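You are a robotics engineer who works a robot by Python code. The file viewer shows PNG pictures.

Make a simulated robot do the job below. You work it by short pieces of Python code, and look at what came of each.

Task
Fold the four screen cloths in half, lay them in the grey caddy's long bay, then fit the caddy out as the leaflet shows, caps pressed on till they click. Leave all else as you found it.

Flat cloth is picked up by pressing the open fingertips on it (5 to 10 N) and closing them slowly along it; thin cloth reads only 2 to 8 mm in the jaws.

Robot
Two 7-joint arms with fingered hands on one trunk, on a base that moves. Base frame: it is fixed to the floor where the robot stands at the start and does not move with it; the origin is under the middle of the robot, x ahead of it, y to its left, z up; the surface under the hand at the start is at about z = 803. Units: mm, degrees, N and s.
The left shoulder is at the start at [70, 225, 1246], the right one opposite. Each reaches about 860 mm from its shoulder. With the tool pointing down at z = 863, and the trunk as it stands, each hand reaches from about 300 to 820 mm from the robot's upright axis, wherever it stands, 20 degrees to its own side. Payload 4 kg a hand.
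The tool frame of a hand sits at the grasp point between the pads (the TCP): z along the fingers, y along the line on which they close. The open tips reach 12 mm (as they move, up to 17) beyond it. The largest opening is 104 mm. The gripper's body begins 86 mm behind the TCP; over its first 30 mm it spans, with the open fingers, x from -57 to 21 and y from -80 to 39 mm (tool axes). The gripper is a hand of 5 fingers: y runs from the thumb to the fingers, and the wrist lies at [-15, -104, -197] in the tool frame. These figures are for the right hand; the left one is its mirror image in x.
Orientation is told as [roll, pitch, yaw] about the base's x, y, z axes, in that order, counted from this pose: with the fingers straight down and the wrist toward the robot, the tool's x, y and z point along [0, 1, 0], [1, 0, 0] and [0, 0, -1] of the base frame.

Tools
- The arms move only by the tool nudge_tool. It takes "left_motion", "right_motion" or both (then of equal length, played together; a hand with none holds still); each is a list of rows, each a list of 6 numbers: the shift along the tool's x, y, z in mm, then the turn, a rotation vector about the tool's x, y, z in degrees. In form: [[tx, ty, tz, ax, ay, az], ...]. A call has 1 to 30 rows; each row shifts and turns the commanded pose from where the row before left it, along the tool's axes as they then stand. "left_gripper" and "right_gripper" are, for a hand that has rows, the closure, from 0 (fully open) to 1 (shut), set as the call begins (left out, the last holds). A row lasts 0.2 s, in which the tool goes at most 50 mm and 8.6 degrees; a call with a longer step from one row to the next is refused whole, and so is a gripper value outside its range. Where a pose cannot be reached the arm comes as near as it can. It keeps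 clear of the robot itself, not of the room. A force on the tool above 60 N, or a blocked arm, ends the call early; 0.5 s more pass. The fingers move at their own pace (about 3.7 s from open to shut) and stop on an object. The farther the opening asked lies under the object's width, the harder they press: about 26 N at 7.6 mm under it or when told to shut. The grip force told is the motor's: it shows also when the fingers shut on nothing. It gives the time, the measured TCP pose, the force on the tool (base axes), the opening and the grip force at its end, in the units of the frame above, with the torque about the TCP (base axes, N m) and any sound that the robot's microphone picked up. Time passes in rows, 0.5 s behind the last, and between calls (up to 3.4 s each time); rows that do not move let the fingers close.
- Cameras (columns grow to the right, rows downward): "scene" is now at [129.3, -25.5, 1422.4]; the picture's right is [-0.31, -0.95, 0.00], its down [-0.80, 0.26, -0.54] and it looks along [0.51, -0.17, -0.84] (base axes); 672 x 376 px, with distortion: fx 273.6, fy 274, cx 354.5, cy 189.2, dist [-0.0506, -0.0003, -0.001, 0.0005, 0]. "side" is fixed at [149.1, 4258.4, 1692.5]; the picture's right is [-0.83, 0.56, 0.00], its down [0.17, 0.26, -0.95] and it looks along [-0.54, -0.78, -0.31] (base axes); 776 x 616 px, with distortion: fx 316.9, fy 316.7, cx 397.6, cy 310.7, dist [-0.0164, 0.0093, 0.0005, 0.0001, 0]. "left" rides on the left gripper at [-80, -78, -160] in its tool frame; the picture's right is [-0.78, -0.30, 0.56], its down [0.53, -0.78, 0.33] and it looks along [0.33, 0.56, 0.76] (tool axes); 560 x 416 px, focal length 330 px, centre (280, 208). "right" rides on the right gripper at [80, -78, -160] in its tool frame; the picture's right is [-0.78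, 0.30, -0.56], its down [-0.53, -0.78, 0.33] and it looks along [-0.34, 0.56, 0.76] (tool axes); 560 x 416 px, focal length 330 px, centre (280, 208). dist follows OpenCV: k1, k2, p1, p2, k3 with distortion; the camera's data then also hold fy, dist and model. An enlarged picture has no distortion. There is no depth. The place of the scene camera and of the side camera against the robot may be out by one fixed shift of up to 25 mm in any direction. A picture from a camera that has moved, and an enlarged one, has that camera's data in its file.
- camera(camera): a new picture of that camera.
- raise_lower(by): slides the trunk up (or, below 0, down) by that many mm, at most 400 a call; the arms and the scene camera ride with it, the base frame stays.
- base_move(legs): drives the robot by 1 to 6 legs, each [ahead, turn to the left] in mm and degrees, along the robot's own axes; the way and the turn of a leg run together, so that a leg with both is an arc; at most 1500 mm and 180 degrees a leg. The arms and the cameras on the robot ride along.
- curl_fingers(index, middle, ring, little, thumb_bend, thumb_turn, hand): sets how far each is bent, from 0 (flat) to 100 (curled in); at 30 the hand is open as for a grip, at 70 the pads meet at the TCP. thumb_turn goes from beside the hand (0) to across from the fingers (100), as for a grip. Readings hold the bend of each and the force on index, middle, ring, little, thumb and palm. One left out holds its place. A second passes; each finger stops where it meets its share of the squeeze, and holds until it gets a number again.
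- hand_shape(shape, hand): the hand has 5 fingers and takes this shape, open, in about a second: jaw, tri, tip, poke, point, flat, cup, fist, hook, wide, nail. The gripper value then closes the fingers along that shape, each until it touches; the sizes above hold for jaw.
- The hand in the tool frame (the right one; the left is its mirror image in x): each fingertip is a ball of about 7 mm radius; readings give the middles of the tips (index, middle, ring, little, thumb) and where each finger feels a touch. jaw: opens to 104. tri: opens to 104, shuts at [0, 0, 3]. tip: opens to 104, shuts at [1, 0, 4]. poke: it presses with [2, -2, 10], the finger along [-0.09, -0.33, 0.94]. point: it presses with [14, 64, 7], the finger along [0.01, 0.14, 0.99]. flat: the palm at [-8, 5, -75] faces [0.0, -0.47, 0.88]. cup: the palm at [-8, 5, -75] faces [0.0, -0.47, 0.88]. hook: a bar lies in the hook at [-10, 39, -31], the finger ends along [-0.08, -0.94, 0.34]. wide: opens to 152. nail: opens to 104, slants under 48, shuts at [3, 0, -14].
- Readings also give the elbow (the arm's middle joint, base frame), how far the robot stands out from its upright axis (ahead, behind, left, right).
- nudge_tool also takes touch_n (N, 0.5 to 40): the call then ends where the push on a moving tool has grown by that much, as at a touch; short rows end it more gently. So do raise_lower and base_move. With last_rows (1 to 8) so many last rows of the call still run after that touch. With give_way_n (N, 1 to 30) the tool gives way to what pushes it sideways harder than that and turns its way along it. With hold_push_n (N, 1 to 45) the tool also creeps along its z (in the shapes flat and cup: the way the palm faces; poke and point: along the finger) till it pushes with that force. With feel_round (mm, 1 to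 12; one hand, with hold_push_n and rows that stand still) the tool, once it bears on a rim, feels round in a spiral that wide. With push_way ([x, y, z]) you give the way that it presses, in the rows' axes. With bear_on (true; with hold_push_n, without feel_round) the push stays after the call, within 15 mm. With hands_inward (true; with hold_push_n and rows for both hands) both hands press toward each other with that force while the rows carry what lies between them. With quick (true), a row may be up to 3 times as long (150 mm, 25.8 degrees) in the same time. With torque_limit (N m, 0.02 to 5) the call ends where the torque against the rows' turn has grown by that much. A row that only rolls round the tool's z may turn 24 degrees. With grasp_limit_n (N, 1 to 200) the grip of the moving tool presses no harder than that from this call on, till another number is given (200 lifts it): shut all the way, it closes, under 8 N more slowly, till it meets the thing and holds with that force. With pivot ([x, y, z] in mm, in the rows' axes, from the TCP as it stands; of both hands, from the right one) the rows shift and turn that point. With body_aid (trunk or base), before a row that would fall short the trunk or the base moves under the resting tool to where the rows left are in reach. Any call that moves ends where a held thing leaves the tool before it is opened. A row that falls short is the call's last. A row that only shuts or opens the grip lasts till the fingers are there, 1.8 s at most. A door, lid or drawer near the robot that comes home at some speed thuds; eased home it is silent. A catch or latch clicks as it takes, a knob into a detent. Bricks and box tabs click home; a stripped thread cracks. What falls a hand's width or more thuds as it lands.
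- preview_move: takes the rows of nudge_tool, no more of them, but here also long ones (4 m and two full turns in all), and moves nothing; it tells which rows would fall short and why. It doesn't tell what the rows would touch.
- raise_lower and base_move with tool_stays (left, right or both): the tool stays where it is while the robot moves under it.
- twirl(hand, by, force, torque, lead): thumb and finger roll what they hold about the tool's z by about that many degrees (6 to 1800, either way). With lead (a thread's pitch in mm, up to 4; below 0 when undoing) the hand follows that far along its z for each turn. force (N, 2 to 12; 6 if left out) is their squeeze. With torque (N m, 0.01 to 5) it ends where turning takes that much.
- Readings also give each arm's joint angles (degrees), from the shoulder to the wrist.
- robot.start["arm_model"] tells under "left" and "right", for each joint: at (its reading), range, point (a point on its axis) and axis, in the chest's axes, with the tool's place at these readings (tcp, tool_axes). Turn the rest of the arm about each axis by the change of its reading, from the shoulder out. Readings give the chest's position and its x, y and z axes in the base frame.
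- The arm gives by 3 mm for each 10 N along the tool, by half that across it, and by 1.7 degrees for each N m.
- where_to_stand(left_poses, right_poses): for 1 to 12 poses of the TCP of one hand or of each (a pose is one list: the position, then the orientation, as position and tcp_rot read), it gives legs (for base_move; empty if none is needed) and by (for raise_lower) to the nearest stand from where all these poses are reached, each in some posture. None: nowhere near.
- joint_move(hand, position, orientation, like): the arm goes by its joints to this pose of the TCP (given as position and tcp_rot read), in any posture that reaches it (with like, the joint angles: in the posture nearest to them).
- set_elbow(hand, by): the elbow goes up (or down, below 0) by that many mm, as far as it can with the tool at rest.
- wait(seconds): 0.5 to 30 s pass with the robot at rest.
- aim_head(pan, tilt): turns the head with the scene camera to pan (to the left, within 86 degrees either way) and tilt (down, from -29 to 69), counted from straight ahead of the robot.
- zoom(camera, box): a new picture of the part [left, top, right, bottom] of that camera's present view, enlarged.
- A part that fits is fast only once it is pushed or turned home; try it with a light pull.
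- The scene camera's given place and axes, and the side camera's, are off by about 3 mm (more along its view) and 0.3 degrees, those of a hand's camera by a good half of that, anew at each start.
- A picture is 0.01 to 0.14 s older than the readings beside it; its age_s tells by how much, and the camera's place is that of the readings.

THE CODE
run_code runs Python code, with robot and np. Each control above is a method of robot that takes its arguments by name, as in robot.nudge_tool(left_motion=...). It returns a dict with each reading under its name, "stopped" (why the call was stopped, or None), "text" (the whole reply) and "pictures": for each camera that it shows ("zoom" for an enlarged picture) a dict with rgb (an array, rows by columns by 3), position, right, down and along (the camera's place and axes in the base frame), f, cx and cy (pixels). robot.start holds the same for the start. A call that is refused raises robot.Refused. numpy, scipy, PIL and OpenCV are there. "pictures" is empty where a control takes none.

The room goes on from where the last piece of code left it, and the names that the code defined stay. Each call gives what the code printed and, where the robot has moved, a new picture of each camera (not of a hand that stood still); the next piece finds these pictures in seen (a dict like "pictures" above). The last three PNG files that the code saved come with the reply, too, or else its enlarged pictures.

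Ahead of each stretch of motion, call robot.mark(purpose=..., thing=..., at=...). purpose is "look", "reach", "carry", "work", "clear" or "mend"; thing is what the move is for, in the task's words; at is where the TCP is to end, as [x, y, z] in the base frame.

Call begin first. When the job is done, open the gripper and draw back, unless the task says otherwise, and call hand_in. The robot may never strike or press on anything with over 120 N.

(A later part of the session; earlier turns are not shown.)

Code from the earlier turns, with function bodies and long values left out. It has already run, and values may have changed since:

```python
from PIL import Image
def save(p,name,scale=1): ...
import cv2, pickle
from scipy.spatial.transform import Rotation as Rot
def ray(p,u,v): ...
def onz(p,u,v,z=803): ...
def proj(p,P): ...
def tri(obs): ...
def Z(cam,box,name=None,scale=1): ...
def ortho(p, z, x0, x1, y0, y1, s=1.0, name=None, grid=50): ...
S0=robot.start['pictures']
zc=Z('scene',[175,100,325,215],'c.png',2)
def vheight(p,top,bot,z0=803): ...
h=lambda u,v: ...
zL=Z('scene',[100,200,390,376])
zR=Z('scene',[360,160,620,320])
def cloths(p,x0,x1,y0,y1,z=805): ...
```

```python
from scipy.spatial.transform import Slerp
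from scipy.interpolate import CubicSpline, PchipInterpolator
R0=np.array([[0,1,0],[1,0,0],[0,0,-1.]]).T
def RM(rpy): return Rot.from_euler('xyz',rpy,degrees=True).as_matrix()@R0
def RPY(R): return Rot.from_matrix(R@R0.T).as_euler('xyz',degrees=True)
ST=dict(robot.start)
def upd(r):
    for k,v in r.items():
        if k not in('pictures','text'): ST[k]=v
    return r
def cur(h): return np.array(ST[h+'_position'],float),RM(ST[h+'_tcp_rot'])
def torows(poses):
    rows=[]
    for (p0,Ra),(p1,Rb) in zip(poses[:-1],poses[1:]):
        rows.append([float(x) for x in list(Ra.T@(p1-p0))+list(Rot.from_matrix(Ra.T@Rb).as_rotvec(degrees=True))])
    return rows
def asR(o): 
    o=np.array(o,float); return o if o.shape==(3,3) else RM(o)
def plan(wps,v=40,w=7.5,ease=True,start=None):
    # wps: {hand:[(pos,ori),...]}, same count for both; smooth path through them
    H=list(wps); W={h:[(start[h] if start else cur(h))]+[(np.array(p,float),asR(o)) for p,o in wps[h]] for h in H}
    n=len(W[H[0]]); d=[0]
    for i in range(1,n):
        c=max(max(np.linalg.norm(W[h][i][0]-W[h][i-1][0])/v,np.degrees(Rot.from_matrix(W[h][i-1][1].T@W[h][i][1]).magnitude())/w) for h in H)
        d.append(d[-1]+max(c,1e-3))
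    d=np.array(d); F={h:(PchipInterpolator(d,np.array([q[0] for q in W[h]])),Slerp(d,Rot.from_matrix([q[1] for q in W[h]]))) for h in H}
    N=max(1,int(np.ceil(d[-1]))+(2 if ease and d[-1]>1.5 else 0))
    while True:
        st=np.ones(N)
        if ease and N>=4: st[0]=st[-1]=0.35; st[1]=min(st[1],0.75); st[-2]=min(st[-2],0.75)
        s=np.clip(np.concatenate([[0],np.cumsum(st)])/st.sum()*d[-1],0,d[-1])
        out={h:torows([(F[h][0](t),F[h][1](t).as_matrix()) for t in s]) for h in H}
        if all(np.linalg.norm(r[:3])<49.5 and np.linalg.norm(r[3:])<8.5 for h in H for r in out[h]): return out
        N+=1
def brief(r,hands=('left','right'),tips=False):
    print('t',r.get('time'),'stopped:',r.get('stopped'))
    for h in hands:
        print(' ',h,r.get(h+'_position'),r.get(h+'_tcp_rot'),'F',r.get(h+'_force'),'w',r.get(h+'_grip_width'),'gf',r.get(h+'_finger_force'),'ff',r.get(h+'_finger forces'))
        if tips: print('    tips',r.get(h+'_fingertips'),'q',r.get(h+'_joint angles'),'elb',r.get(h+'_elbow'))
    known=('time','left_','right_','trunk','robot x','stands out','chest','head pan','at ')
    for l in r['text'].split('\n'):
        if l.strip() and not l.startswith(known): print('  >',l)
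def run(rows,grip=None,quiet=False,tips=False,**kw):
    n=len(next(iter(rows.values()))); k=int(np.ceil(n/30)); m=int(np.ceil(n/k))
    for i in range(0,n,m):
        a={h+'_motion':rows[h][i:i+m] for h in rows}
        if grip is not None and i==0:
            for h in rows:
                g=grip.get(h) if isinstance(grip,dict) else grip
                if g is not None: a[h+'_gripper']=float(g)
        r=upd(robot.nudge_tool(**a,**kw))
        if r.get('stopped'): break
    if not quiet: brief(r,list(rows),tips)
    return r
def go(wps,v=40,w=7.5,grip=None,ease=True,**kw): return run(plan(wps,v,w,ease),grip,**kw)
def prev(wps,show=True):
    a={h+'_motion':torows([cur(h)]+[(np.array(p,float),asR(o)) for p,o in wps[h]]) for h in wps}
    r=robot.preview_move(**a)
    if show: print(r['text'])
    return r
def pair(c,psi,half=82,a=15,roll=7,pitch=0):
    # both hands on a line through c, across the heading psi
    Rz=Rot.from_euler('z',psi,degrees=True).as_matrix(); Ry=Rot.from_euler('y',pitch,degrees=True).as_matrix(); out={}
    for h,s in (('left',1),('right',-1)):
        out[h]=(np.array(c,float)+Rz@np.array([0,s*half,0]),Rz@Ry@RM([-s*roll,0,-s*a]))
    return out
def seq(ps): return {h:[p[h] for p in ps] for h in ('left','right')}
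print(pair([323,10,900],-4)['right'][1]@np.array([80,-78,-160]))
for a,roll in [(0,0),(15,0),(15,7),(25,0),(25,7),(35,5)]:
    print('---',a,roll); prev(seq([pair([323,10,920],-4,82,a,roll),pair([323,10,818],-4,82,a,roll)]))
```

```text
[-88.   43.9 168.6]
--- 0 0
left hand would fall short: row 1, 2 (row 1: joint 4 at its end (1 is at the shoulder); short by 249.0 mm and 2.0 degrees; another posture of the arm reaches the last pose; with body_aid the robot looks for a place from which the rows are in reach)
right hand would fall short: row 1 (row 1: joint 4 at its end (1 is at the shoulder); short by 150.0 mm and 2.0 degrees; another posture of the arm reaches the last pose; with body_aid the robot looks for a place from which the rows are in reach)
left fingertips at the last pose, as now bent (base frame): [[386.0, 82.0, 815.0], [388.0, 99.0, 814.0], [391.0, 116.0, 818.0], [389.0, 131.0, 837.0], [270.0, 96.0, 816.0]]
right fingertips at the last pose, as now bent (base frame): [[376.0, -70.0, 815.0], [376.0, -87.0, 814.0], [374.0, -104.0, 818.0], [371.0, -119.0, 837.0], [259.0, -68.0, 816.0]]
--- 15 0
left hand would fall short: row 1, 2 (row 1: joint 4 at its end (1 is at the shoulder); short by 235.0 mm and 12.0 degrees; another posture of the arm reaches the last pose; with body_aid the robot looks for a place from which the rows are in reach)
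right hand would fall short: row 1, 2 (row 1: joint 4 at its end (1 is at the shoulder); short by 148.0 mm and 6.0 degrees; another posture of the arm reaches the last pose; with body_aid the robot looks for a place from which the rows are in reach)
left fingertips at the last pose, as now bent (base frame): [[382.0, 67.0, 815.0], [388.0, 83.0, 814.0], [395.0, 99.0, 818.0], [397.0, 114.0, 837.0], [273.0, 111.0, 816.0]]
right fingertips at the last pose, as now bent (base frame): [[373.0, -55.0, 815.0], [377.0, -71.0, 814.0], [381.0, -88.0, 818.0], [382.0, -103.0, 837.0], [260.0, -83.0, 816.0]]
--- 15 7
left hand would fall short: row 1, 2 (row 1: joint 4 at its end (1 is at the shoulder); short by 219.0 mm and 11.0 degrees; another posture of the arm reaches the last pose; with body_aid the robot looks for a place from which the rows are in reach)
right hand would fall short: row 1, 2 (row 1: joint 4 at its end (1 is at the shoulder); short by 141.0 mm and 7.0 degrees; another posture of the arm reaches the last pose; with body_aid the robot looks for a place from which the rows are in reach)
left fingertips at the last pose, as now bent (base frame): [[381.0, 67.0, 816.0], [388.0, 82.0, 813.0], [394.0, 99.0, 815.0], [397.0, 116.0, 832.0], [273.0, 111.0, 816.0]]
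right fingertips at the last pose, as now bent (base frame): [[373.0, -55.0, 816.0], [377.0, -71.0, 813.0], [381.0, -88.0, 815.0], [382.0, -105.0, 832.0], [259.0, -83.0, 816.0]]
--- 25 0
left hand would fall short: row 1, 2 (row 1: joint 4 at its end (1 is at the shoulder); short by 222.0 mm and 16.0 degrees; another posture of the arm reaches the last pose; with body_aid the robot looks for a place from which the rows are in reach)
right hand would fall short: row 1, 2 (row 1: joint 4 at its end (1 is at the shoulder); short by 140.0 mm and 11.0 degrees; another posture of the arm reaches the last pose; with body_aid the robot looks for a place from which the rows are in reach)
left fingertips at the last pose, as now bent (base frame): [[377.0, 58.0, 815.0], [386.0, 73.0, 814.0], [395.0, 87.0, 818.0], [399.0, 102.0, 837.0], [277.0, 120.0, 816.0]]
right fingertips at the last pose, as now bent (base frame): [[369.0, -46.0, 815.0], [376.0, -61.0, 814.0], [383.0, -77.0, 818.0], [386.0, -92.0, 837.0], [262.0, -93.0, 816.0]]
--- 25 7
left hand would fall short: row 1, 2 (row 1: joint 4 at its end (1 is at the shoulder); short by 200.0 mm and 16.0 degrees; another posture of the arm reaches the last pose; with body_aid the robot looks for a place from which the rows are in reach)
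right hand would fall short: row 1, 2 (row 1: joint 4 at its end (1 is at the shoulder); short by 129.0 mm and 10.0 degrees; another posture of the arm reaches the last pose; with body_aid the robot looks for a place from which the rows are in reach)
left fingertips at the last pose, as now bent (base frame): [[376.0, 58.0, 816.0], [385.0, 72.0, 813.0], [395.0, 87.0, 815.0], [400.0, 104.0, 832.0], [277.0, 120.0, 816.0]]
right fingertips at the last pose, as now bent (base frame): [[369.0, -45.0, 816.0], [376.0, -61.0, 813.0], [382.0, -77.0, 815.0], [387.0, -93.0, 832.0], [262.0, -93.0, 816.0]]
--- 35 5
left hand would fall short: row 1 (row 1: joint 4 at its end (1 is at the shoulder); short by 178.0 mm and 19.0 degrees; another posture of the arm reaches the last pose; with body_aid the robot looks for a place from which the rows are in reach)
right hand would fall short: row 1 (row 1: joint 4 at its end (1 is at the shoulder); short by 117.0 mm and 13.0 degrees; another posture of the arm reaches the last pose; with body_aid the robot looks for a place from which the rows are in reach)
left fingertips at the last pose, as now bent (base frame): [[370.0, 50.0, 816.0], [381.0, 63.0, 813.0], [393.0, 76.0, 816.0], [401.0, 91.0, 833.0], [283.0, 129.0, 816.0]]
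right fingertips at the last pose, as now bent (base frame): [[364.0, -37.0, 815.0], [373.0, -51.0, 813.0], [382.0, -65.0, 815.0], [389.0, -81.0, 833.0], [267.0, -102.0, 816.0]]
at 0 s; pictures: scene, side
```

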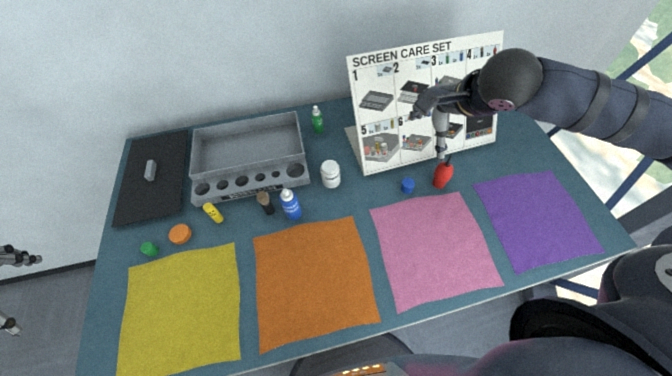

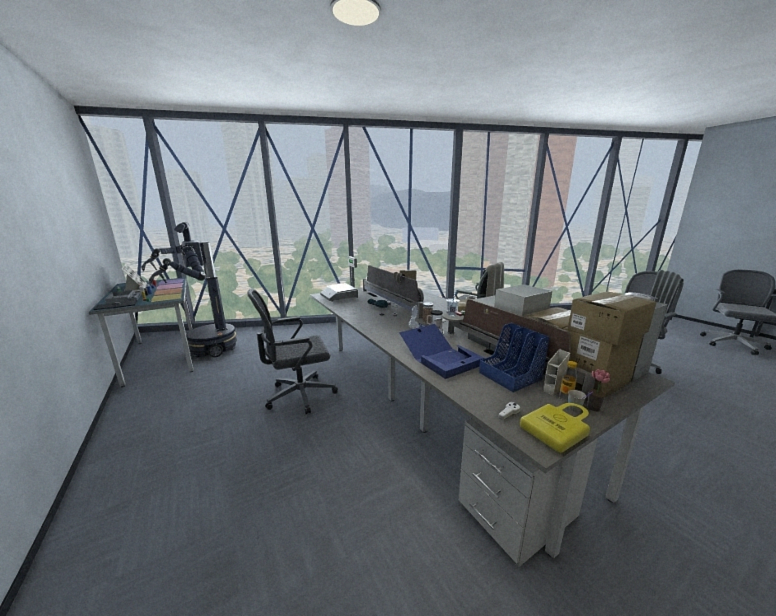

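```python
from scipy.optimize import least_squares
AM=robot.start['arm_model']
def rotax(a,t):
    K=np.array([[0,-a[2],a[1]],[a[2],0,-a[0]],[-a[1],a[0],0]]); return np.eye(3)+np.sin(t)*K+(1-np.cos(t))*K@K
AMn={h:dict(at=np.array(AM[h]['at']),pt=np.array(AM[h]['point']),ax=np.array(AM[h]['axis'])/np.linalg.norm(AM[h]['axis'],axis=1)[:,None],rg=np.array(AM[h]['range']),tcp=np.array(AM[h]['tcp']),R=Rot.from_matrix(np.array(AM[h]['tool_axes']).T).as_matrix()) for h in('left','right')}
def fk(h,q):
    m=AMn[h]; R=np.eye(3); t=np.zeros(3); pts=[];axs=[]
    for i in range(7):
        pts.append(R@m['pt'][i]+t); axs.append(R@m['ax'][i])
        Ri=rotax(m['ax'][i],np.radians(q[i]-m['at'][i])); t=t+R@(m['pt'][i]-Ri@m['pt'][i]); R=R@Ri
    return R@m['tcp']+t,R@m['R'],np.array(pts),np.array(axs)
def tochest(p,R,stand):
    x,y,th,zc=stand; Rz=Rot.from_euler('z',th,degrees=True).as_matrix()
    return Rz.T@(np.array(p,float)-[x,y,zc]),Rz.T@R
def ik(h,p,R,q0,it=60,center=0.0):
    m=AMn[h]; q=np.array(q0,float); mid=m['rg'].mean(1); hw=(m['rg'][:,1]-m['rg'][:,0])/2
    for k in range(it):
        pp,RR,pts,axs=fk(h,q); e=np.concatenate([p-pp,200*Rot.from_matrix(R@RR.T).as_rotvec()])
        J=np.concatenate([np.cross(axs,pp-pts).T,200*axs.T]); Ji=J.T@np.linalg.inv(J@J.T+25*np.eye(6))
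        dq=Ji@e
        if center and k<it-10: dq+=(np.eye(7)-np.linalg.pinv(J)@J)@(-center*((q-mid)/hw)**5)
        dq=np.degrees(dq); dq*=min(1,12/max(1e-9,np.abs(dq).max())); q=np.clip(q+dq,m['rg'][:,0],m['rg'][:,1])
        if not center and np.linalg.norm(e)<0.2: break
    pp,RR,pts,_=fk(h,q)
    return q,np.linalg.norm(np.concatenate([p-pp,200*Rot.from_matrix(R@RR.T).as_rotvec()])),pts
def chk(ps,stand,q0=None):
    for h in ps[0]:
        q=np.array(ST[h+'_joint angles'] if q0 is None else q0[h])
        for P in ps:
            p,R=tochest(P[h][0],asR(P[h][1]),stand); q,e,pts=ik(h,p,R,q,center=0.1)
            mg=np.minimum(q-AMn[h]['rg'][:,0],AMn[h]['rg'][:,1]-q)
            print(h[0],np.round(P[h][0]),'q',np.round(q),'err %.0f margin %.0f (j%d) sw %.0f'%(e,mg.min(),mg.argmin()+1,np.linalg.norm(pts[5]-pts[1])),'elb',np.round(pts[3]))
def pick(c,psi): return [pair([*c,818],psi),pair([*c,945],psi),pair([c[0]+40,c[1],1035],psi)]
place=[pair([560,108,1035],-4),pair([690,100,890],-4,pitch=-10),pair([775,94,828],-4,pitch=-15)]
for st in [(0,0,0,1246),(-100,0,0,1246),(0,0,0,1346)]:
    print('orange',st); chk(pick([323,10],-4),st)
for st in [(0,0,0,1246),(0,0,7,1246),(80,0,7,1246),(100,0,7,1346)]:
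    print('place',st); chk(place,st)
for nm,ps in dict(orange=pick([323,10],-4),place=place,yellow=pick([340,298],-3),pink=pick([307,-279],-5.5),purple=pick([291,-569],-6.5),purple90=pick([291,-569],-96.5)).items():
    f=lambda h:[[float(x) for x in list(P[h][0])+list(RPY(P[h][1]))] for P in ps]
    print(nm,robot.where_to_stand(left_poses=f('left'),right_poses=f('right'))['text'])
```

```text
orange (0, 0, 0, 1246)
l [329.  92. 818.] q [-18.  19. -26. 132.   5. -69.  17.] err 0 margin 12 (j4) sw 298 elb [ -13.  325. -304.]
l [329.  92. 945.] q [  3.  27. -33. 144.  15. -97.  34.] err 33 margin 0 (j4) sw 237 elb [ 102.  365. -297.]
l [ 369.   92. 1035.] q [ 52.  45. -55. 144.  47. -94.  66.] err 19 margin 0 (j4) sw 237 elb [ 270.  447. -141.]
r [317. -72. 818.] q [ 19.  43. -75. 132.  -4. -76.  74.] err 0 margin 12 (j4) sw 295 elb [ 158. -434. -241.]
r [317. -72. 945.] q [ 35.  40. -71. 144.  14. -98.  76.] err 40 margin 0 (j4) sw 237 elb [ 227. -424. -212.]
r [ 357.  -72. 1035.] q [ 74.  42. -79. 144.  46. -94.  91.] err 29 margin 0 (j4) sw 237 elb [ 319. -432.  -68.]
orange (-100, 0, 0, 1246)
l [329.  92. 818.] q [  1.  20. -28. 118.  15. -71.  19.] err 0 margin 26 (j4) sw 365 elb [  94.  332. -312.]
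l [329.  92. 945.] q [ 22.  31. -37. 132.  28. -89.  37.] err 0 margin 12 (j4) sw 300 elb [ 192.  387. -261.]
l [ 369.   92. 1035.] q [ 54.  41. -53. 128.  49. -87.  52.] err 0 margin 16 (j4) sw 319 elb [ 287.  431. -141.]
r [317. -72. 818.] q [ 31.  40. -72. 120.  11. -69.  69.] err 0 margin 24 (j4) sw 357 elb [ 214. -421. -224.]
r [317. -72. 945.] q [ 48.  42. -70. 133.  28. -85.  72.] err 0 margin 11 (j4) sw 290 elb [ 268. -430. -167.]
r [ 357.  -72. 1035.] q [ 72.  42. -74. 130.  48. -84.  75.] err 0 margin 14 (j4) sw 308 elb [ 317. -432.  -75.]
orange (0, 0, 0, 1346)
l [329.  92. 818.] q [-23.  14. -22. 114.   5. -51.   8.] err 0 margin 30 (j4) sw 381 elb [ -37.  295. -305.]
l [329.  92. 945.] q [-16.  21. -27. 136.   6. -75.  20.] err 0 margin 8 (j4) sw 277 elb [   3.  335. -304.]
l [ 369.   92. 1035.] q [  9.  29. -34. 141.  20. -92.  35.] err 0 margin 3 (j4) sw 251 elb [ 133.  375. -288.]
r [317. -72. 818.] q [ 12.  39. -75. 115. -13. -60.  77.] err 0 margin 29 (j4) sw 379 elb [ 130. -418. -262.]
r [317. -72. 945.] q [ 15.  41. -67. 137.  -2. -80.  68.] err 0 margin 7 (j4) sw 274 elb [ 144. -427. -251.]
r [ 357.  -72. 1035.] q [ 33.  40. -65. 142.  17. -93.  70.] err 0 margin 2 (j4) sw 244 elb [ 223. -422. -217.]
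place (0, 0, 0, 1246)
l [ 566.  190. 1035.] q [ 49.  44. -37. 107.  56. -81.  26.] err 0 margin 34 (j6) sw 412 elb [ 267.  443. -151.]
l [696. 182. 890.] q [ 46.  29. -44.  73.  47. -48.   8.] err 0 margin 52 (j2) sw 540 elb [ 291.  375. -194.]
l [781. 176. 828.] q [ 57.  11. -43.  27.  67. -28. -28.] err 0 margin 25 (j4) sw 632 elb [ 351.  276. -167.]
r [ 554.   26. 1035.] q [ 75.  21. -75. 102.  46. -81.  68.] err 0 margin 34 (j6) sw 435 elb [ 375. -325.  -78.]
r [684.  18. 890.] q [ 62.  12. -77.  68.  27. -51.  57.] err 0 margin 35 (j2) sw 552 elb [ 360. -276. -149.]
r [769.  12. 828.] q [ 63.  -9. -73.  17.  36. -21.  36.] err 0 margin 14 (j2) sw 639 elb [ 361. -155. -141.]
place (0, 0, 7, 1246)
l [ 566.  190. 1035.] q [ 55.  34. -43. 101.  55. -81.  23.] err 0 margin 34 (j6) sw 439 elb [ 308.  396. -152.]
l [696. 182. 890.] q [ 52.  20. -49.  63.  49. -47.   3.] err 0 margin 43 (j2) sw 566 elb [ 326.  321. -185.]
l [781. 176. 828.] q [ 66.  -7. -42.   2.  90. -25. -59.] err 45 margin 0 (j4) sw 641 elb [ 374.  172. -118.]
r [ 554.   26. 1035.] q [ 74.  31. -73. 109.  46. -83.  72.] err 0 margin 32 (j6) sw 406 elb [ 354. -376.  -77.]
r [684.  18. 890.] q [ 60.  23. -75.  77.  26. -54.  62.] err 0 margin 46 (j2) sw 525 elb [ 342. -336. -150.]
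r [769.  12. 828.] q [ 59.   9. -72.  41.  23. -31.  52.] err 0 margin 32 (j2) sw 613 elb [ 355. -259. -164.]
place (80, 0, 7, 1246)
l [ 566.  190. 1035.] q [ 49.  43. -43. 119.  56. -82.  33.] err 0 margin 25 (j4) sw 359 elb [ 270.  440. -152.]
l [696. 182. 890.] q [ 43.  31. -51.  87.  42. -51.  18.] err 0 margin 54 (j2) sw 491 elb [ 278.  380. -204.]
l [781. 176. 828.] q [ 49.  18. -54.  56.  49. -31.   1.] err 0 margin 41 (j2) sw 584 elb [ 317.  310. -202.]
r [ 554.   26. 1035.] q [ 77.  32. -80. 124.  46. -89.  86.] err 0 margin 20 (j4) sw 337 elb [ 353. -385.  -61.]
r [684.  18. 890.] q [ 59.  29. -81.  96.  20. -64.  75.] err 0 margin 48 (j4) sw 457 elb [ 326. -370. -151.]
r [769.  12. 828.] q [ 53.  21. -75.  71.  12. -46.  68.] err 0 margin 44 (j2) sw 545 elb [ 325. -325. -185.]
place (100, 0, 7, 1346)
l [ 566.  190. 1035.] q [ 26.  36. -32. 119.  42. -78.  23.] err 0 margin 25 (j4) sw 359 elb [ 204.  413. -237.]
l [696. 182. 890.] q [ 29.  23. -41.  79.  36. -43.   6.] err 0 margin 46 (j2) sw 519 elb [ 233.  344. -262.]
l [781. 176. 828.] q [ 43.  10. -50.  38.  62. -20. -23.] err 0 margin 33 (j2) sw 618 elb [ 303.  268. -231.]
r [ 554.   26. 1035.] q [ 55.  31. -77. 123.  26. -88.  81.] err 0 margin 21 (j4) sw 341 elb [ 311. -380. -165.]
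r [684.  18. 890.] q [ 43.  25. -75.  88.   6. -56.  74.] err 0 margin 48 (j2) sw 490 elb [ 284. -349. -220.]
r [769.  12. 828.] q [ 43.  14. -70.  56.  -3. -35.  72.] err 0 margin 37 (j2) sw 583 elb [ 295. -286. -235.]
orange legs: []
by: 100.0
place legs: [[150.0, 0.0]]
by: 0.0
yellow legs: []
by: 0.0
pink legs: []
by: 0.0
purple legs: [[0.0, 71.6], [-237.2, 0.0], [0.0, -71.6]]
by: -100.0
purple90 legs: [[0.0, -90.0], [150.0, 0.0], [0.0, 30.0]]
by: 0.0
at 0 s; pictures: scene, side
```

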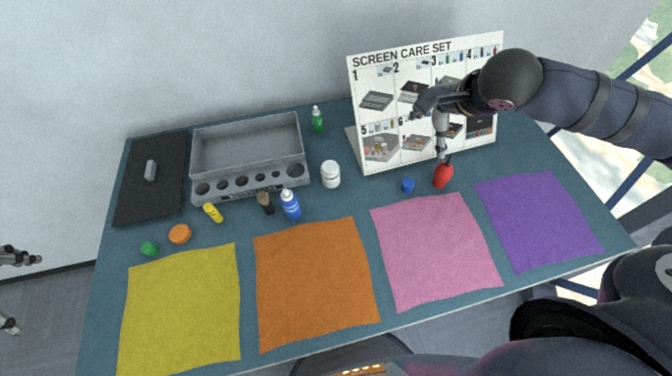

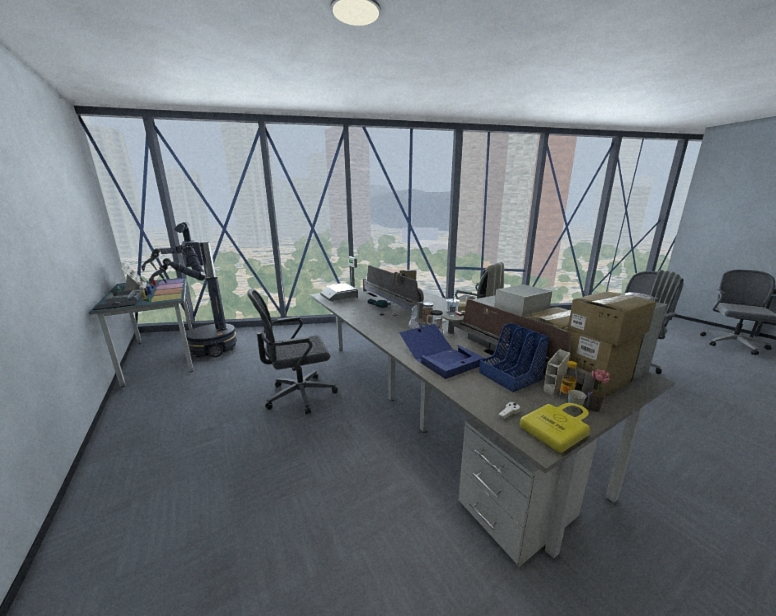

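```python
robot.mark(purpose='reach',thing='orange screen cloth',at=[323,10,818])
r=upd(robot.base_move(legs=[[-115,0]])); brief(r); print(r['robot x, y, heading'],r['chest position'],r['chest axes'])
for a,roll in [(5,7),(10,7),(15,0),(15,7),(20,7),(25,7)]:
    print('---',a,roll); t=prev(seq([pair([323,10,900],-4,82,a,roll),pair([323,10,818],-4,82,a,roll),pair([323,10,945],-4,82,a,roll),pair([380,10,1035],-4,82,a,roll)]),False)['text']
    print('\n'.join(l for l in t.split('\n') if 'fingertips' not in l))
zl=Z('scene',[335,15,515,175],'a.png',2)
```

```text
t 1.6 stopped: None
  left [254.1, 460.0, 991.9] [0.0, -0.1, -0.1] F [-0.6, 1.3, -0.8] w 103.7 gf 0.1 ff [0.0, 0.0, 0.0, 0.0, 0.0, 0.1]
  right [346.3, -291.4, 1014.7] [0.0, 0.0, -0.3] F [0.8, -0.6, -0.8] w 103.7 gf 0.1 ff [0.0, 0.0, 0.0, 0.0, 0.0, 0.0]
[-118.6, -1.6, -0.1] [-117.4, 0.2, 1245.7] [[1.0, -0.002, 0.0013], [0.002, 1.0, 0.0], [-0.0013, 0.0, 1.0]]
--- 5 7
every row is in reach
--- 10 7
every row is in reach
--- 15 0
every row is in reach
--- 15 7
every row is in reach
--- 20 7
every row is in reach
--- 25 7
every row is in reach
at 2 s; pictures: scene, right, left, side, a.png
```

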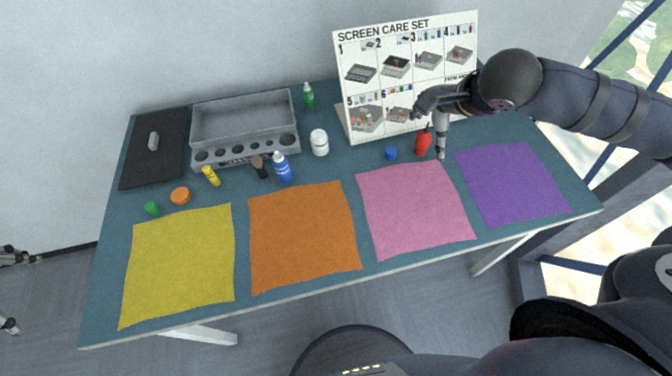

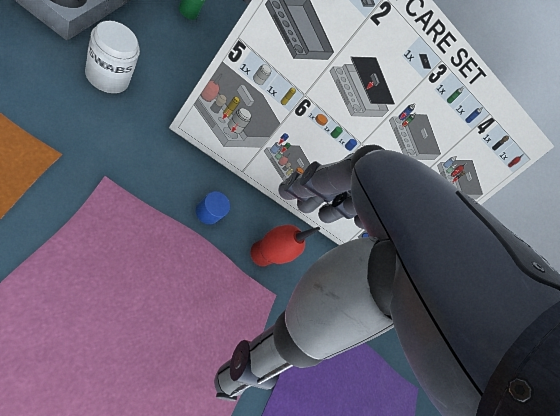

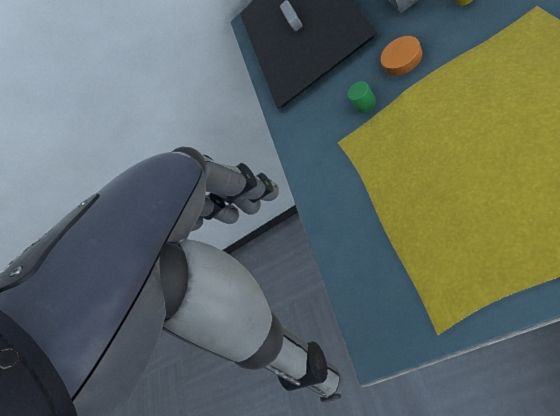

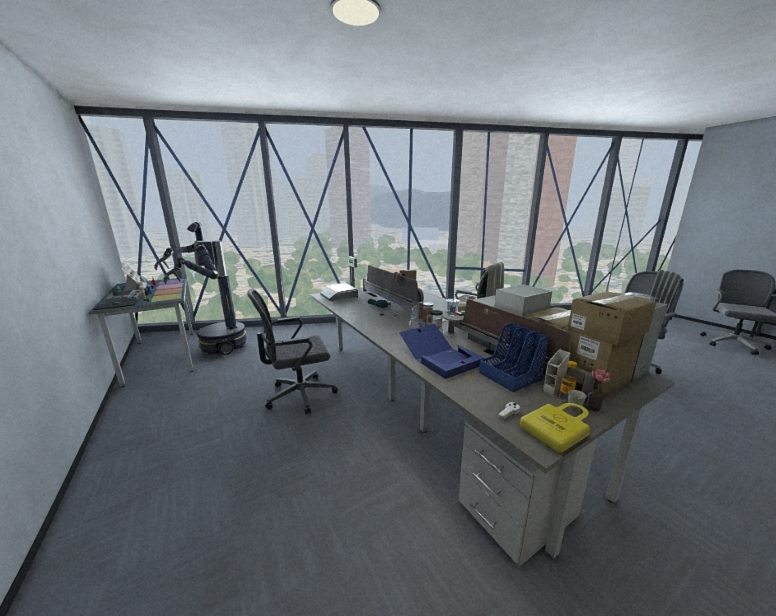

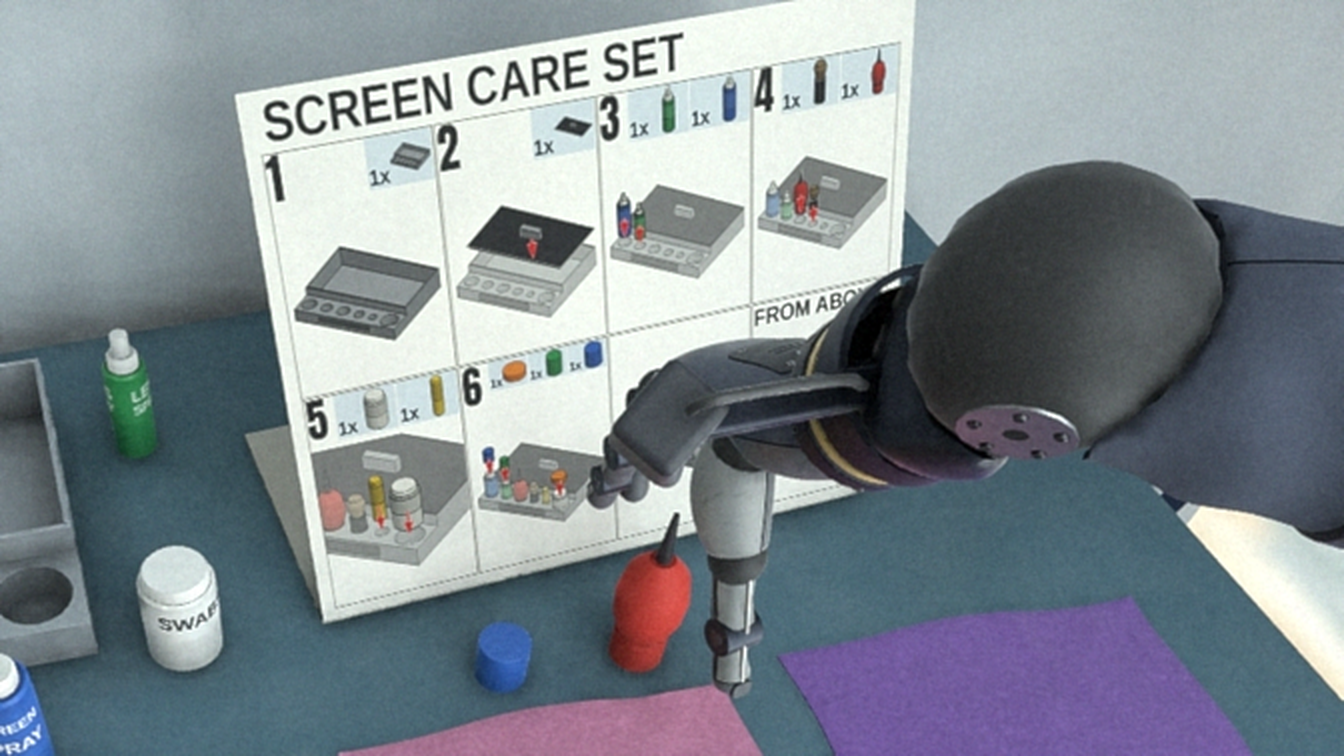

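```python
S1=dict(seen)
zL1=Z('scene',[100,150,390,340]); zR1=Z('scene',[340,120,600,280]); zc1=Z('scene',[175,80,335,190])
zr1=Z('right',[150,0,560,250],'a.png',2)
def show(p,tag,z=805):
    for n,c in cloths(p,120,480,-760,480,z).items(): print(tag,n,c['cen'],c['cor'].tolist(),c['area'])
show(zL1,'sceneL');show(zR1,'sceneR')
ortho(S1['left'],805,150,700,100,520,s=1.6,name='b.png')
ortho(S1['right'],805,200,750,-520,60,s=1.6,name='c.png')
```

```text
sceneL yellow [334.5 303.8] [[460.0, 424.0], [451.0, 178.0], [201.0, 189.0], [210.0, 436.0]] 61532.5
sceneL orange [318.9  12.8] [[448.0, 129.0], [431.0, -117.0], [182.0, -98.0], [199.0, 149.0]] 61885.5
sceneL pink [ 322.  -226.5] [[436.0, -166.0], [421.0, -345.0], [183.0, -234.0], [186.0, -140.0]] 33869.5
sceneR orange [295.4 -78.9] [[434.0, -84.0], [432.0, -117.0], [182.0, -99.0], [193.0, -20.0]] 14812.5
sceneR pink [ 303.2 -278.6] [[436.0, -166.0], [413.0, -409.0], [164.0, -387.0], [186.0, -139.0]] 61921.0
sceneR purple [ 287.4 -569.8] [[422.0, -461.0], [395.0, -706.0], [146.0, -674.0], [174.0, -428.0]] 61732.0
at 2 s; pictures: a.png, b.png, c.png
```

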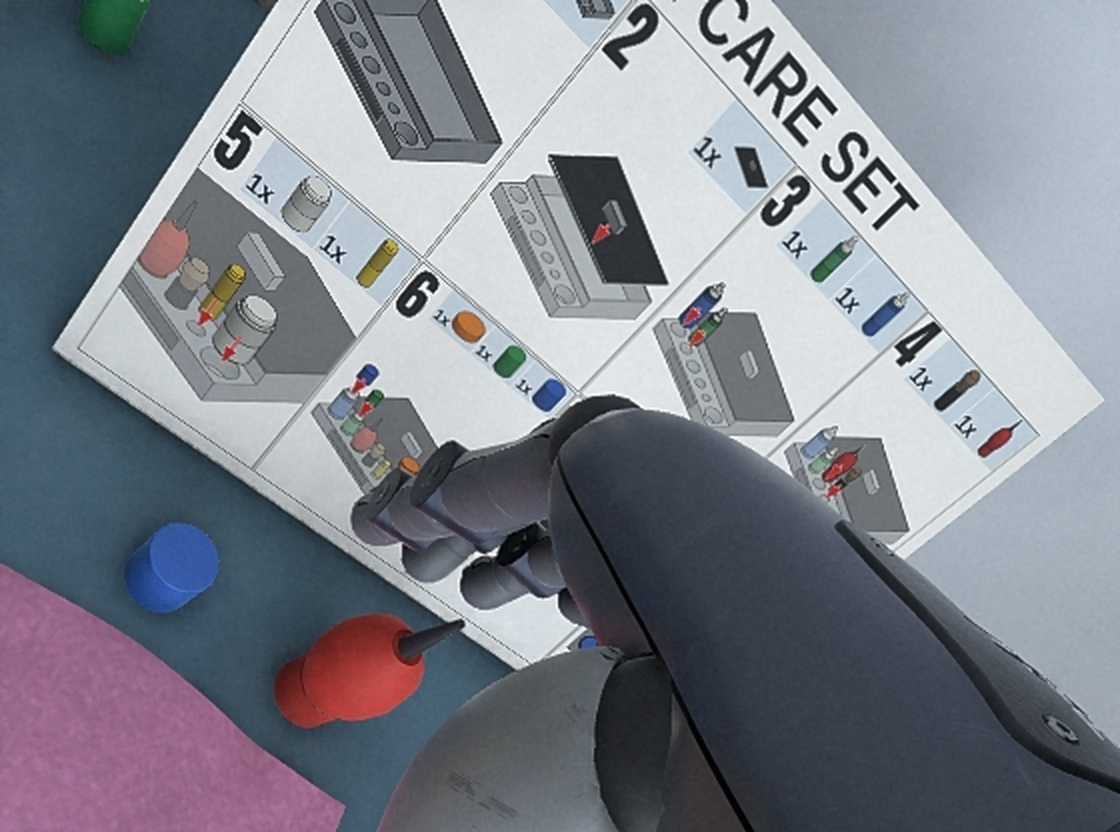

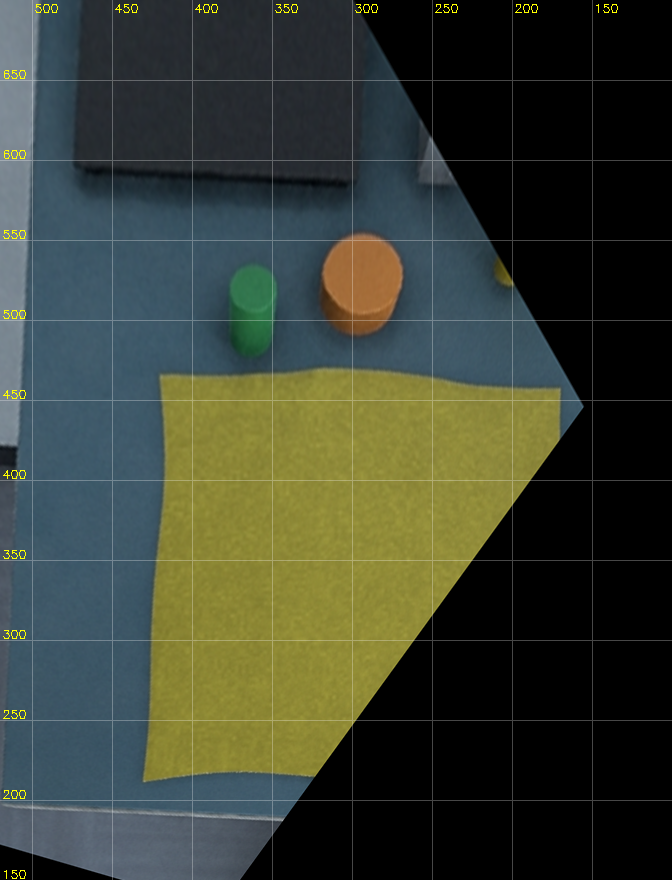

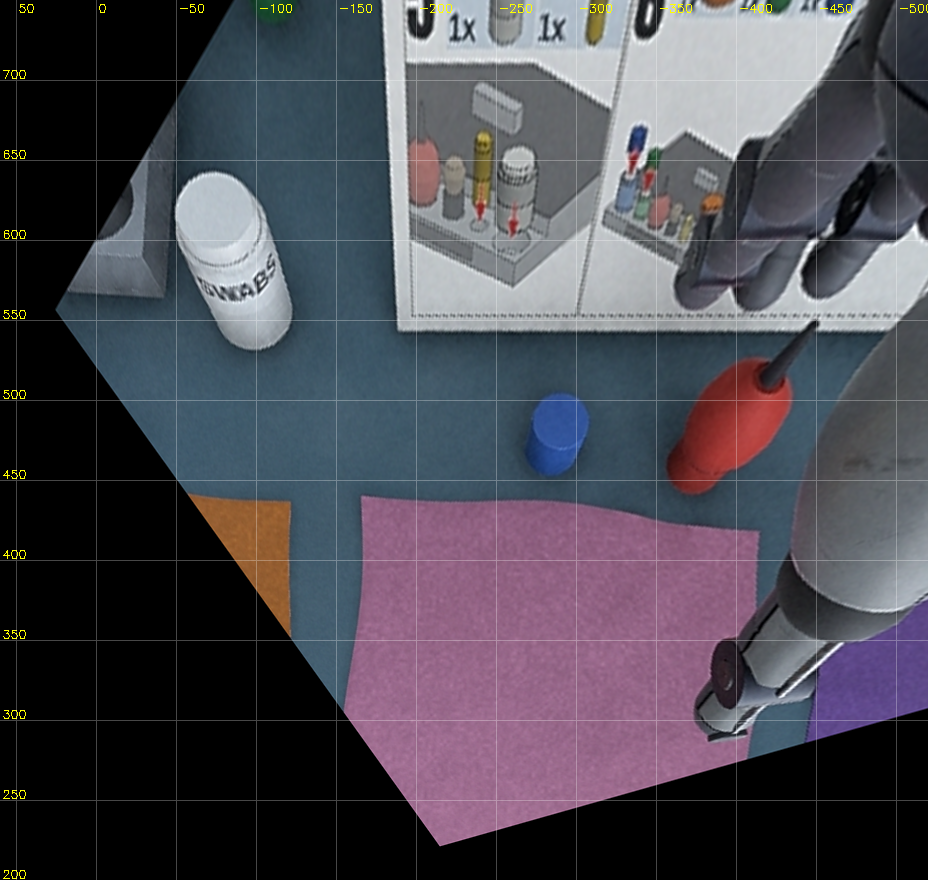

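```python
OFF=np.array([3.5,-4,0])
CL={}
for p,ns in ((zL1,('yellow','orange')),(zR1,('pink','purple'))):
    c=cloths(p,120,480,-760,480)
    for n in ns: CL[n]=dict(cen=c[n]['cen']+OFF[:2],P=c[n]['P']+OFF[:2],cor=c[n]['cor']+OFF[:2])
def midline(n,psi,half=82):
    P=CL[n]['P']; c=CL[n]['cen']; u=np.array([np.cos(np.radians(psi)),np.sin(np.radians(psi))]); v=np.array([-u[1],u[0]])
    a=(P-c)@u; b=(P-c)@v; out={}
    m=np.abs(a)<40; b0=(b[m&(b>0)].mean()+b[m&(b<0)].mean())/2
    for h,s in(('left',1),('right',-1)):
        m=np.abs(b-b0-s*half)<35; hi=a[m&(a>100)].mean(); lo=a[m&(a<-100)].mean()
        out[h]=c+u*(hi+lo)/2+v*(b0+s*half)
    d=out['left']-out['right']
    return (out['left']+out['right'])/2,np.degrees(np.arctan2(-d[0],d[1]))
for n,psi in (('yellow',-2),('orange',-4),('pink',-5.5),('purple',-6.5),('purple',-96.5)): print(n,midline(n,psi))
c,psi=midline('orange',-4)
A,RO=20,7
robot.mark(purpose='reach',thing='orange screen cloth',at=[float(c[0]),float(c[1]),818])
W=seq([pair([c[0],c[1],905],psi,125,A,RO),pair([c[0],c[1],845],psi,82,A,RO)])
prev(W)
r=go(W,grip=0.56,tips=True)
```

```text
yellow (array([336.8, 298.3]), np.float64(-2.7148728027418176))
orange (array([321.2,   7.3]), np.float64(-4.1584909941279005))
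pink (array([ 305.6, -284.1]), np.float64(-5.566243346312645))
purple (array([ 289.5, -575.2]), np.float64(-7.268775718039671))
purple (array([ 293.3, -573.2]), np.float64(-97.91209455178532))
every row is in reach
left fingertips at the last pose, as now bent (base frame): [[378.0, 60.0, 842.0], [386.0, 74.0, 839.0], [394.0, 90.0, 841.0], [398.0, 107.0, 858.0], [274.0, 113.0, 843.0]]
right fingertips at the last pose, as now bent (base frame): [[370.0, -53.0, 842.0], [376.0, -68.0, 839.0], [380.0, -85.0, 841.0], [383.0, -102.0, 858.0], [259.0, -90.0, 842.0]]
t 4.7 stopped: None
  left [328.2, 89.2, 843.6] [-7.1, 0.1, -24.0] F [-0.5, 0.6, 1.8] w 44.6 gf 0.1 ff [0.0, 0.0, 0.0, 0.0, 0.1, 0.1]
    tips [[-6.7, 30.5, 3.6], [11.6, 30.1, 3.9], [27.3, 30.7, 0.5], [41.7, 32.7, -12.0], [-0.2, -29.9, 2.7]] q [6.8, 22.0, -28.2, 117.9, 21.9, -74.2, 15.5] elb [9.0, 340.0, 941.0]
  right [316.5, -75.1, 843.9] [6.9, 0.2, 15.9] F [1.3, -0.9, 0.2] w 46.1 gf 0.0 ff [0.1, 0.0, 0.1, 0.1, 0.1, 0.0]
    tips [[5.3, 30.5, 3.9], [-11.6, 29.7, 4.6], [-26.9, 30.2, -0.4], [-42.4, 31.6, -12.0], [-0.2, -30.6, 3.7]] q [37.4, 41.7, -72.1, 120.4, 19.0, -66.8, 63.7] elb [116.0, -430.0, 1044.0]
  > left joints allow a turn about the tool's z of: [210.0, -70.0]
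  > right joints allow a turn about the tool's z of: [60.0, -230.0]
at 5 s; pictures: scene, right, left, side
```

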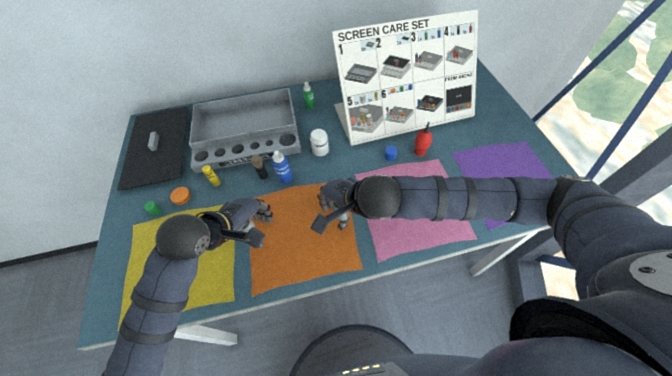

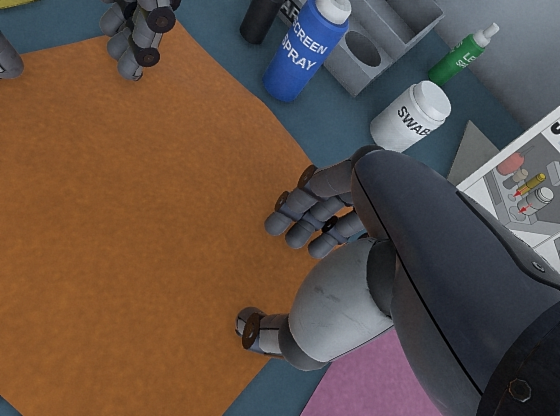

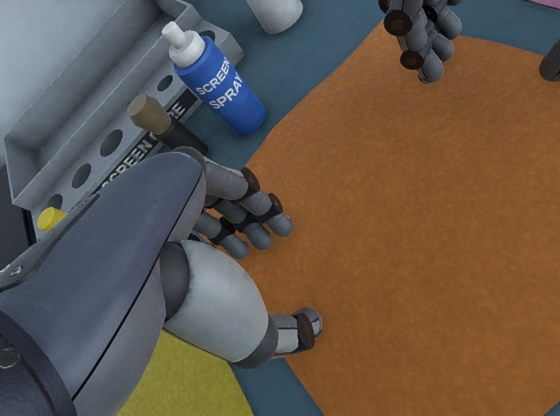

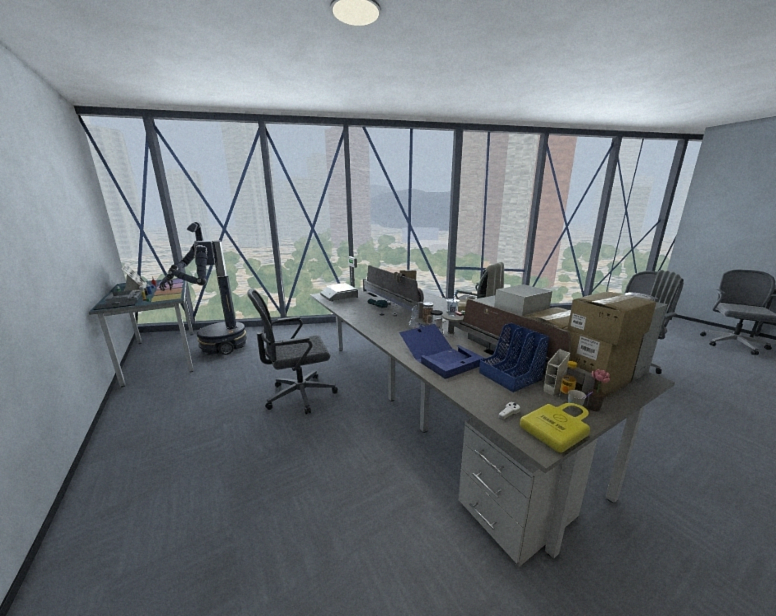

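```python
S2=dict(seen)
Z('scene',[405,65,480,130],'a.png',2)
Z('scene',[340,80,425,145],'b.png',2)
Z('scene',[190,160,400,300],'c.png',2)
```

```text
at 5 s; pictures: a.png, b.png, c.png
```

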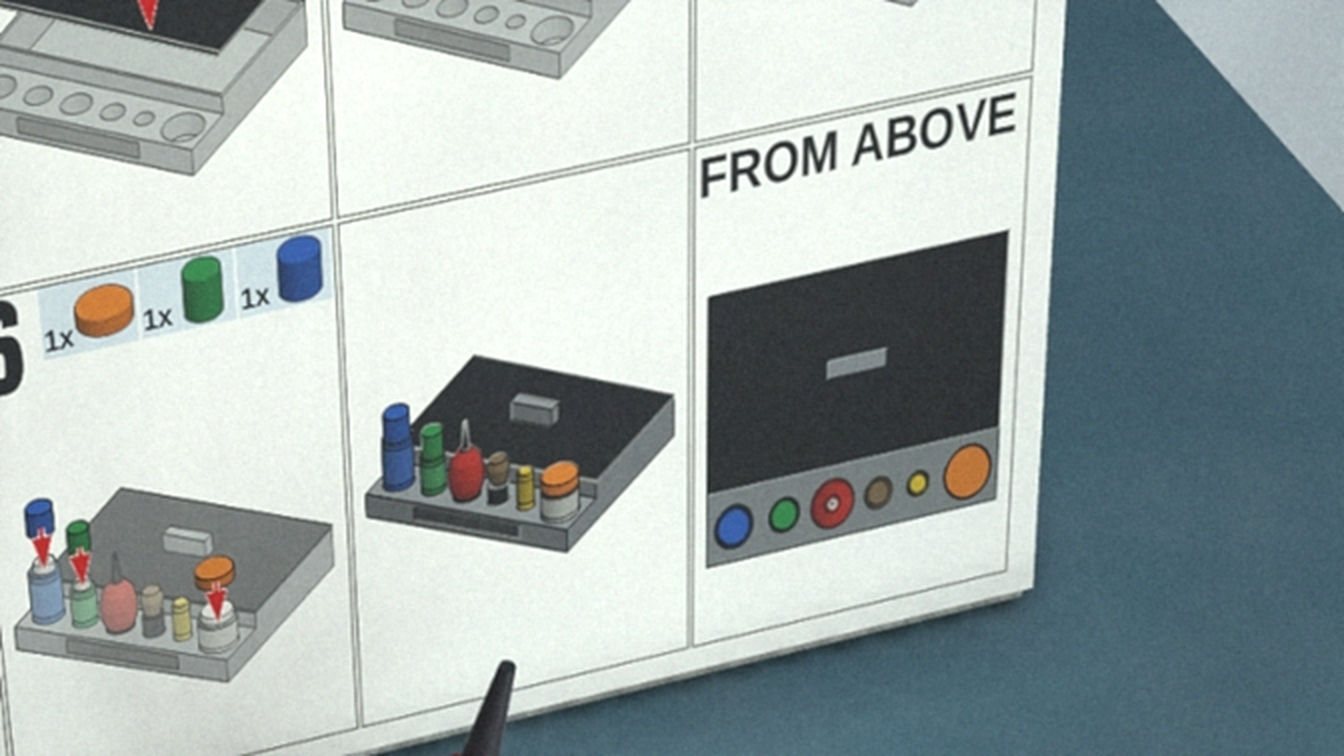

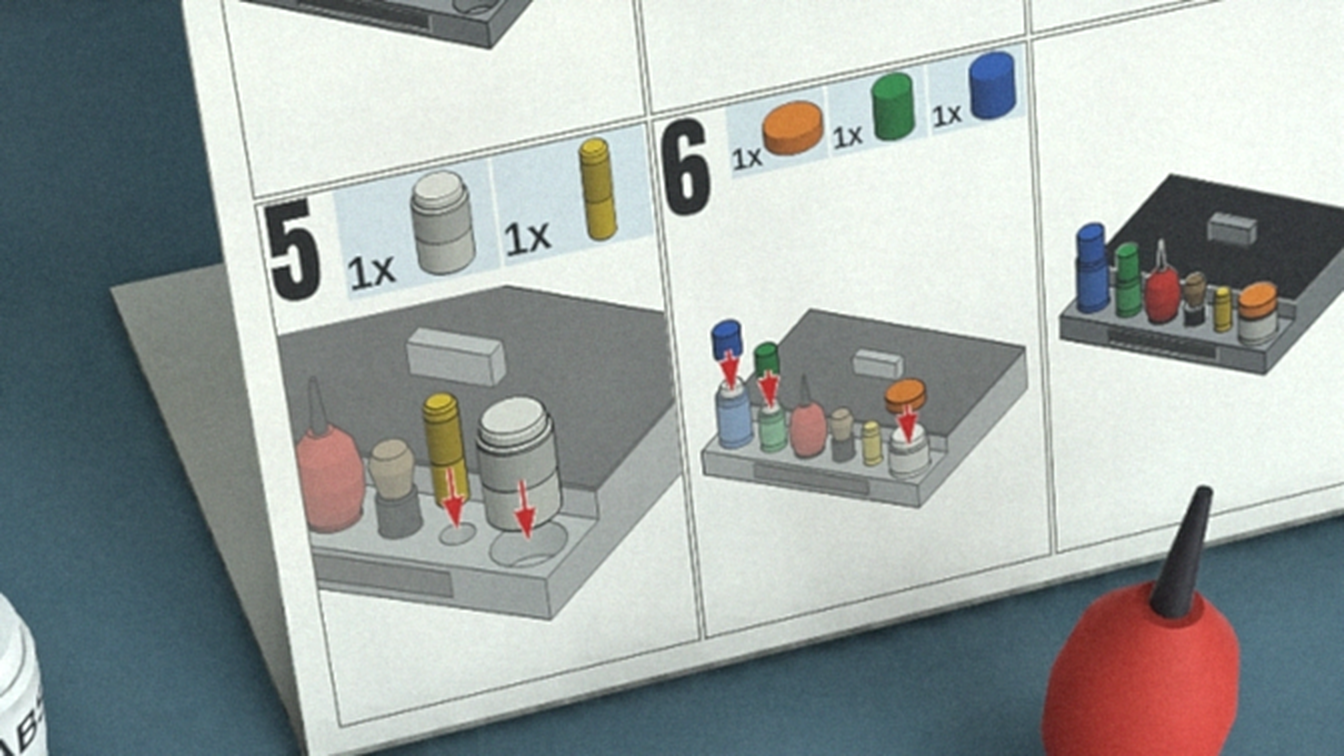

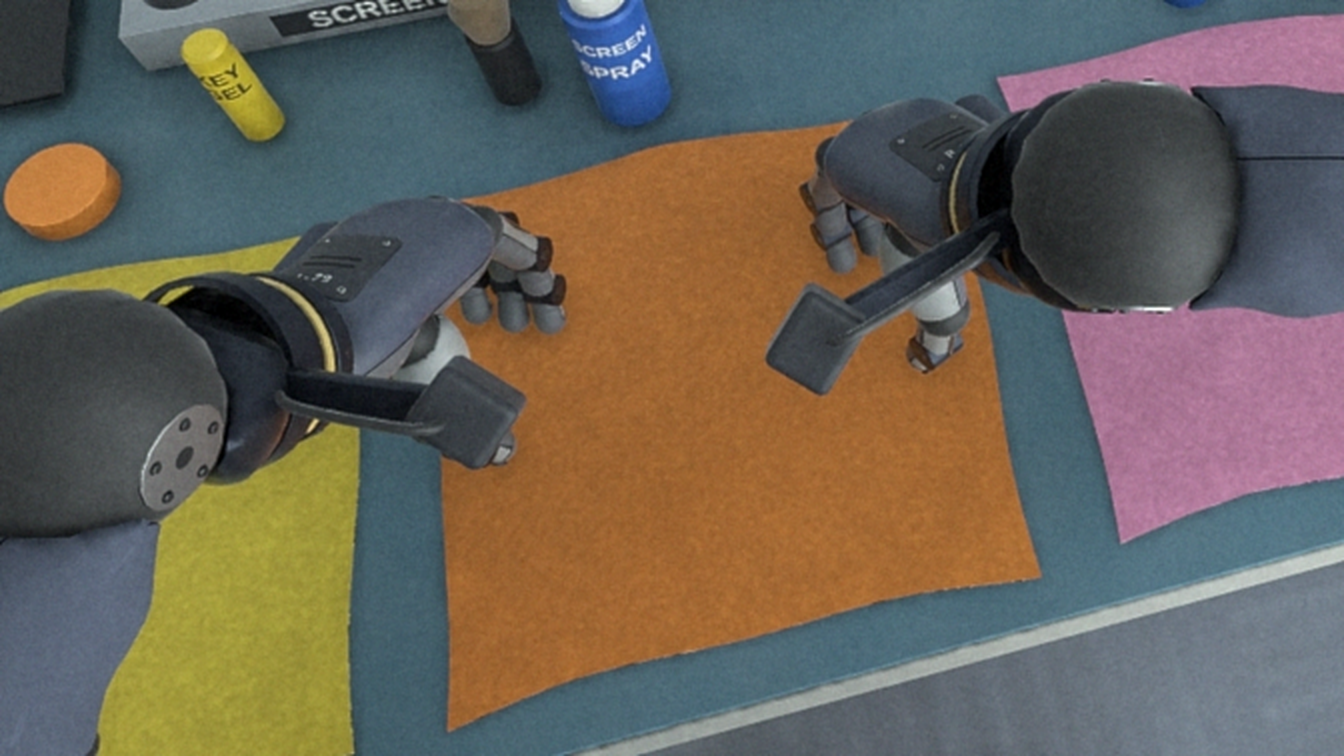

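```python
A,RO=14,4
r=go(seq([pair([c[0],c[1],821],psi,82,A,RO,-1.5)]),v=12,w=3)
Z0=[[0]*6]
r=run({'left':Z0*5,'right':Z0*5},hold_push_n=7,tips=True)
```

```text
t 6.2 stopped: None
  left [327.2, 88.7, 822.3] [-3.8, -1.6, -18.3] F [0.6, 2.0, 1.4] w 44.6 gf 0.0 ff [0.0, 0.0, 0.1, 0.0, 0.0, 0.0]
  right [314.5, -74.3, 821.4] [3.8, -1.6, 10.0] F [-0.5, -0.2, -0.7] w 46.1 gf 0.1 ff [0.1, 0.0, 0.0, 0.0, 0.1, 0.0]
  > left joints allow a turn about the tool's z of: [230.0, -60.0]
  > right joints allow a turn about the tool's z of: [60.0, -60.0]
t 7.6 stopped: None
  left [326.3, 88.6, 816.0] [-3.7, -1.6, -18.3] F [-0.1, -0.5, 2.8] w 44.6 gf 0.1 ff [0.0, 0.0, 0.1, 0.1, 0.1, 0.0]
    tips [[-6.7, 30.5, 3.6], [11.6, 30.1, 3.9], [27.3, 30.7, 0.5], [41.7, 32.7, -12.0], [-0.2, -29.9, 2.7]] q [2.7, 19.4, -30.1, 116.2, 9.9, -70.1, 20.0] elb [-13.0, 325.0, 933.0]
  right [315.3, -73.2, 815.6] [3.9, -1.4, 10.1] F [-0.1, -0.7, 7.8] w 45.7 gf 0.0 ff [0.0, 0.0, 0.1, 0.0, 0.0, 0.0]
    tips [[5.3, 30.5, 3.9], [-11.6, 29.7, 4.6], [-26.9, 30.2, -0.4], [-42.4, 31.6, -12.0], [-0.2, -30.6, 3.7]] q [33.0, 37.7, -73.2, 117.4, 8.4, -70.8, 69.3] elb [107.0, -412.0, 1020.0]
  > left joints allow a turn about the tool's z of: [220.0, -60.0]
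  > right joints allow a turn about the tool's z of: [60.0, -60.0]
at 8 s; pictures: scene, right, left, side
```

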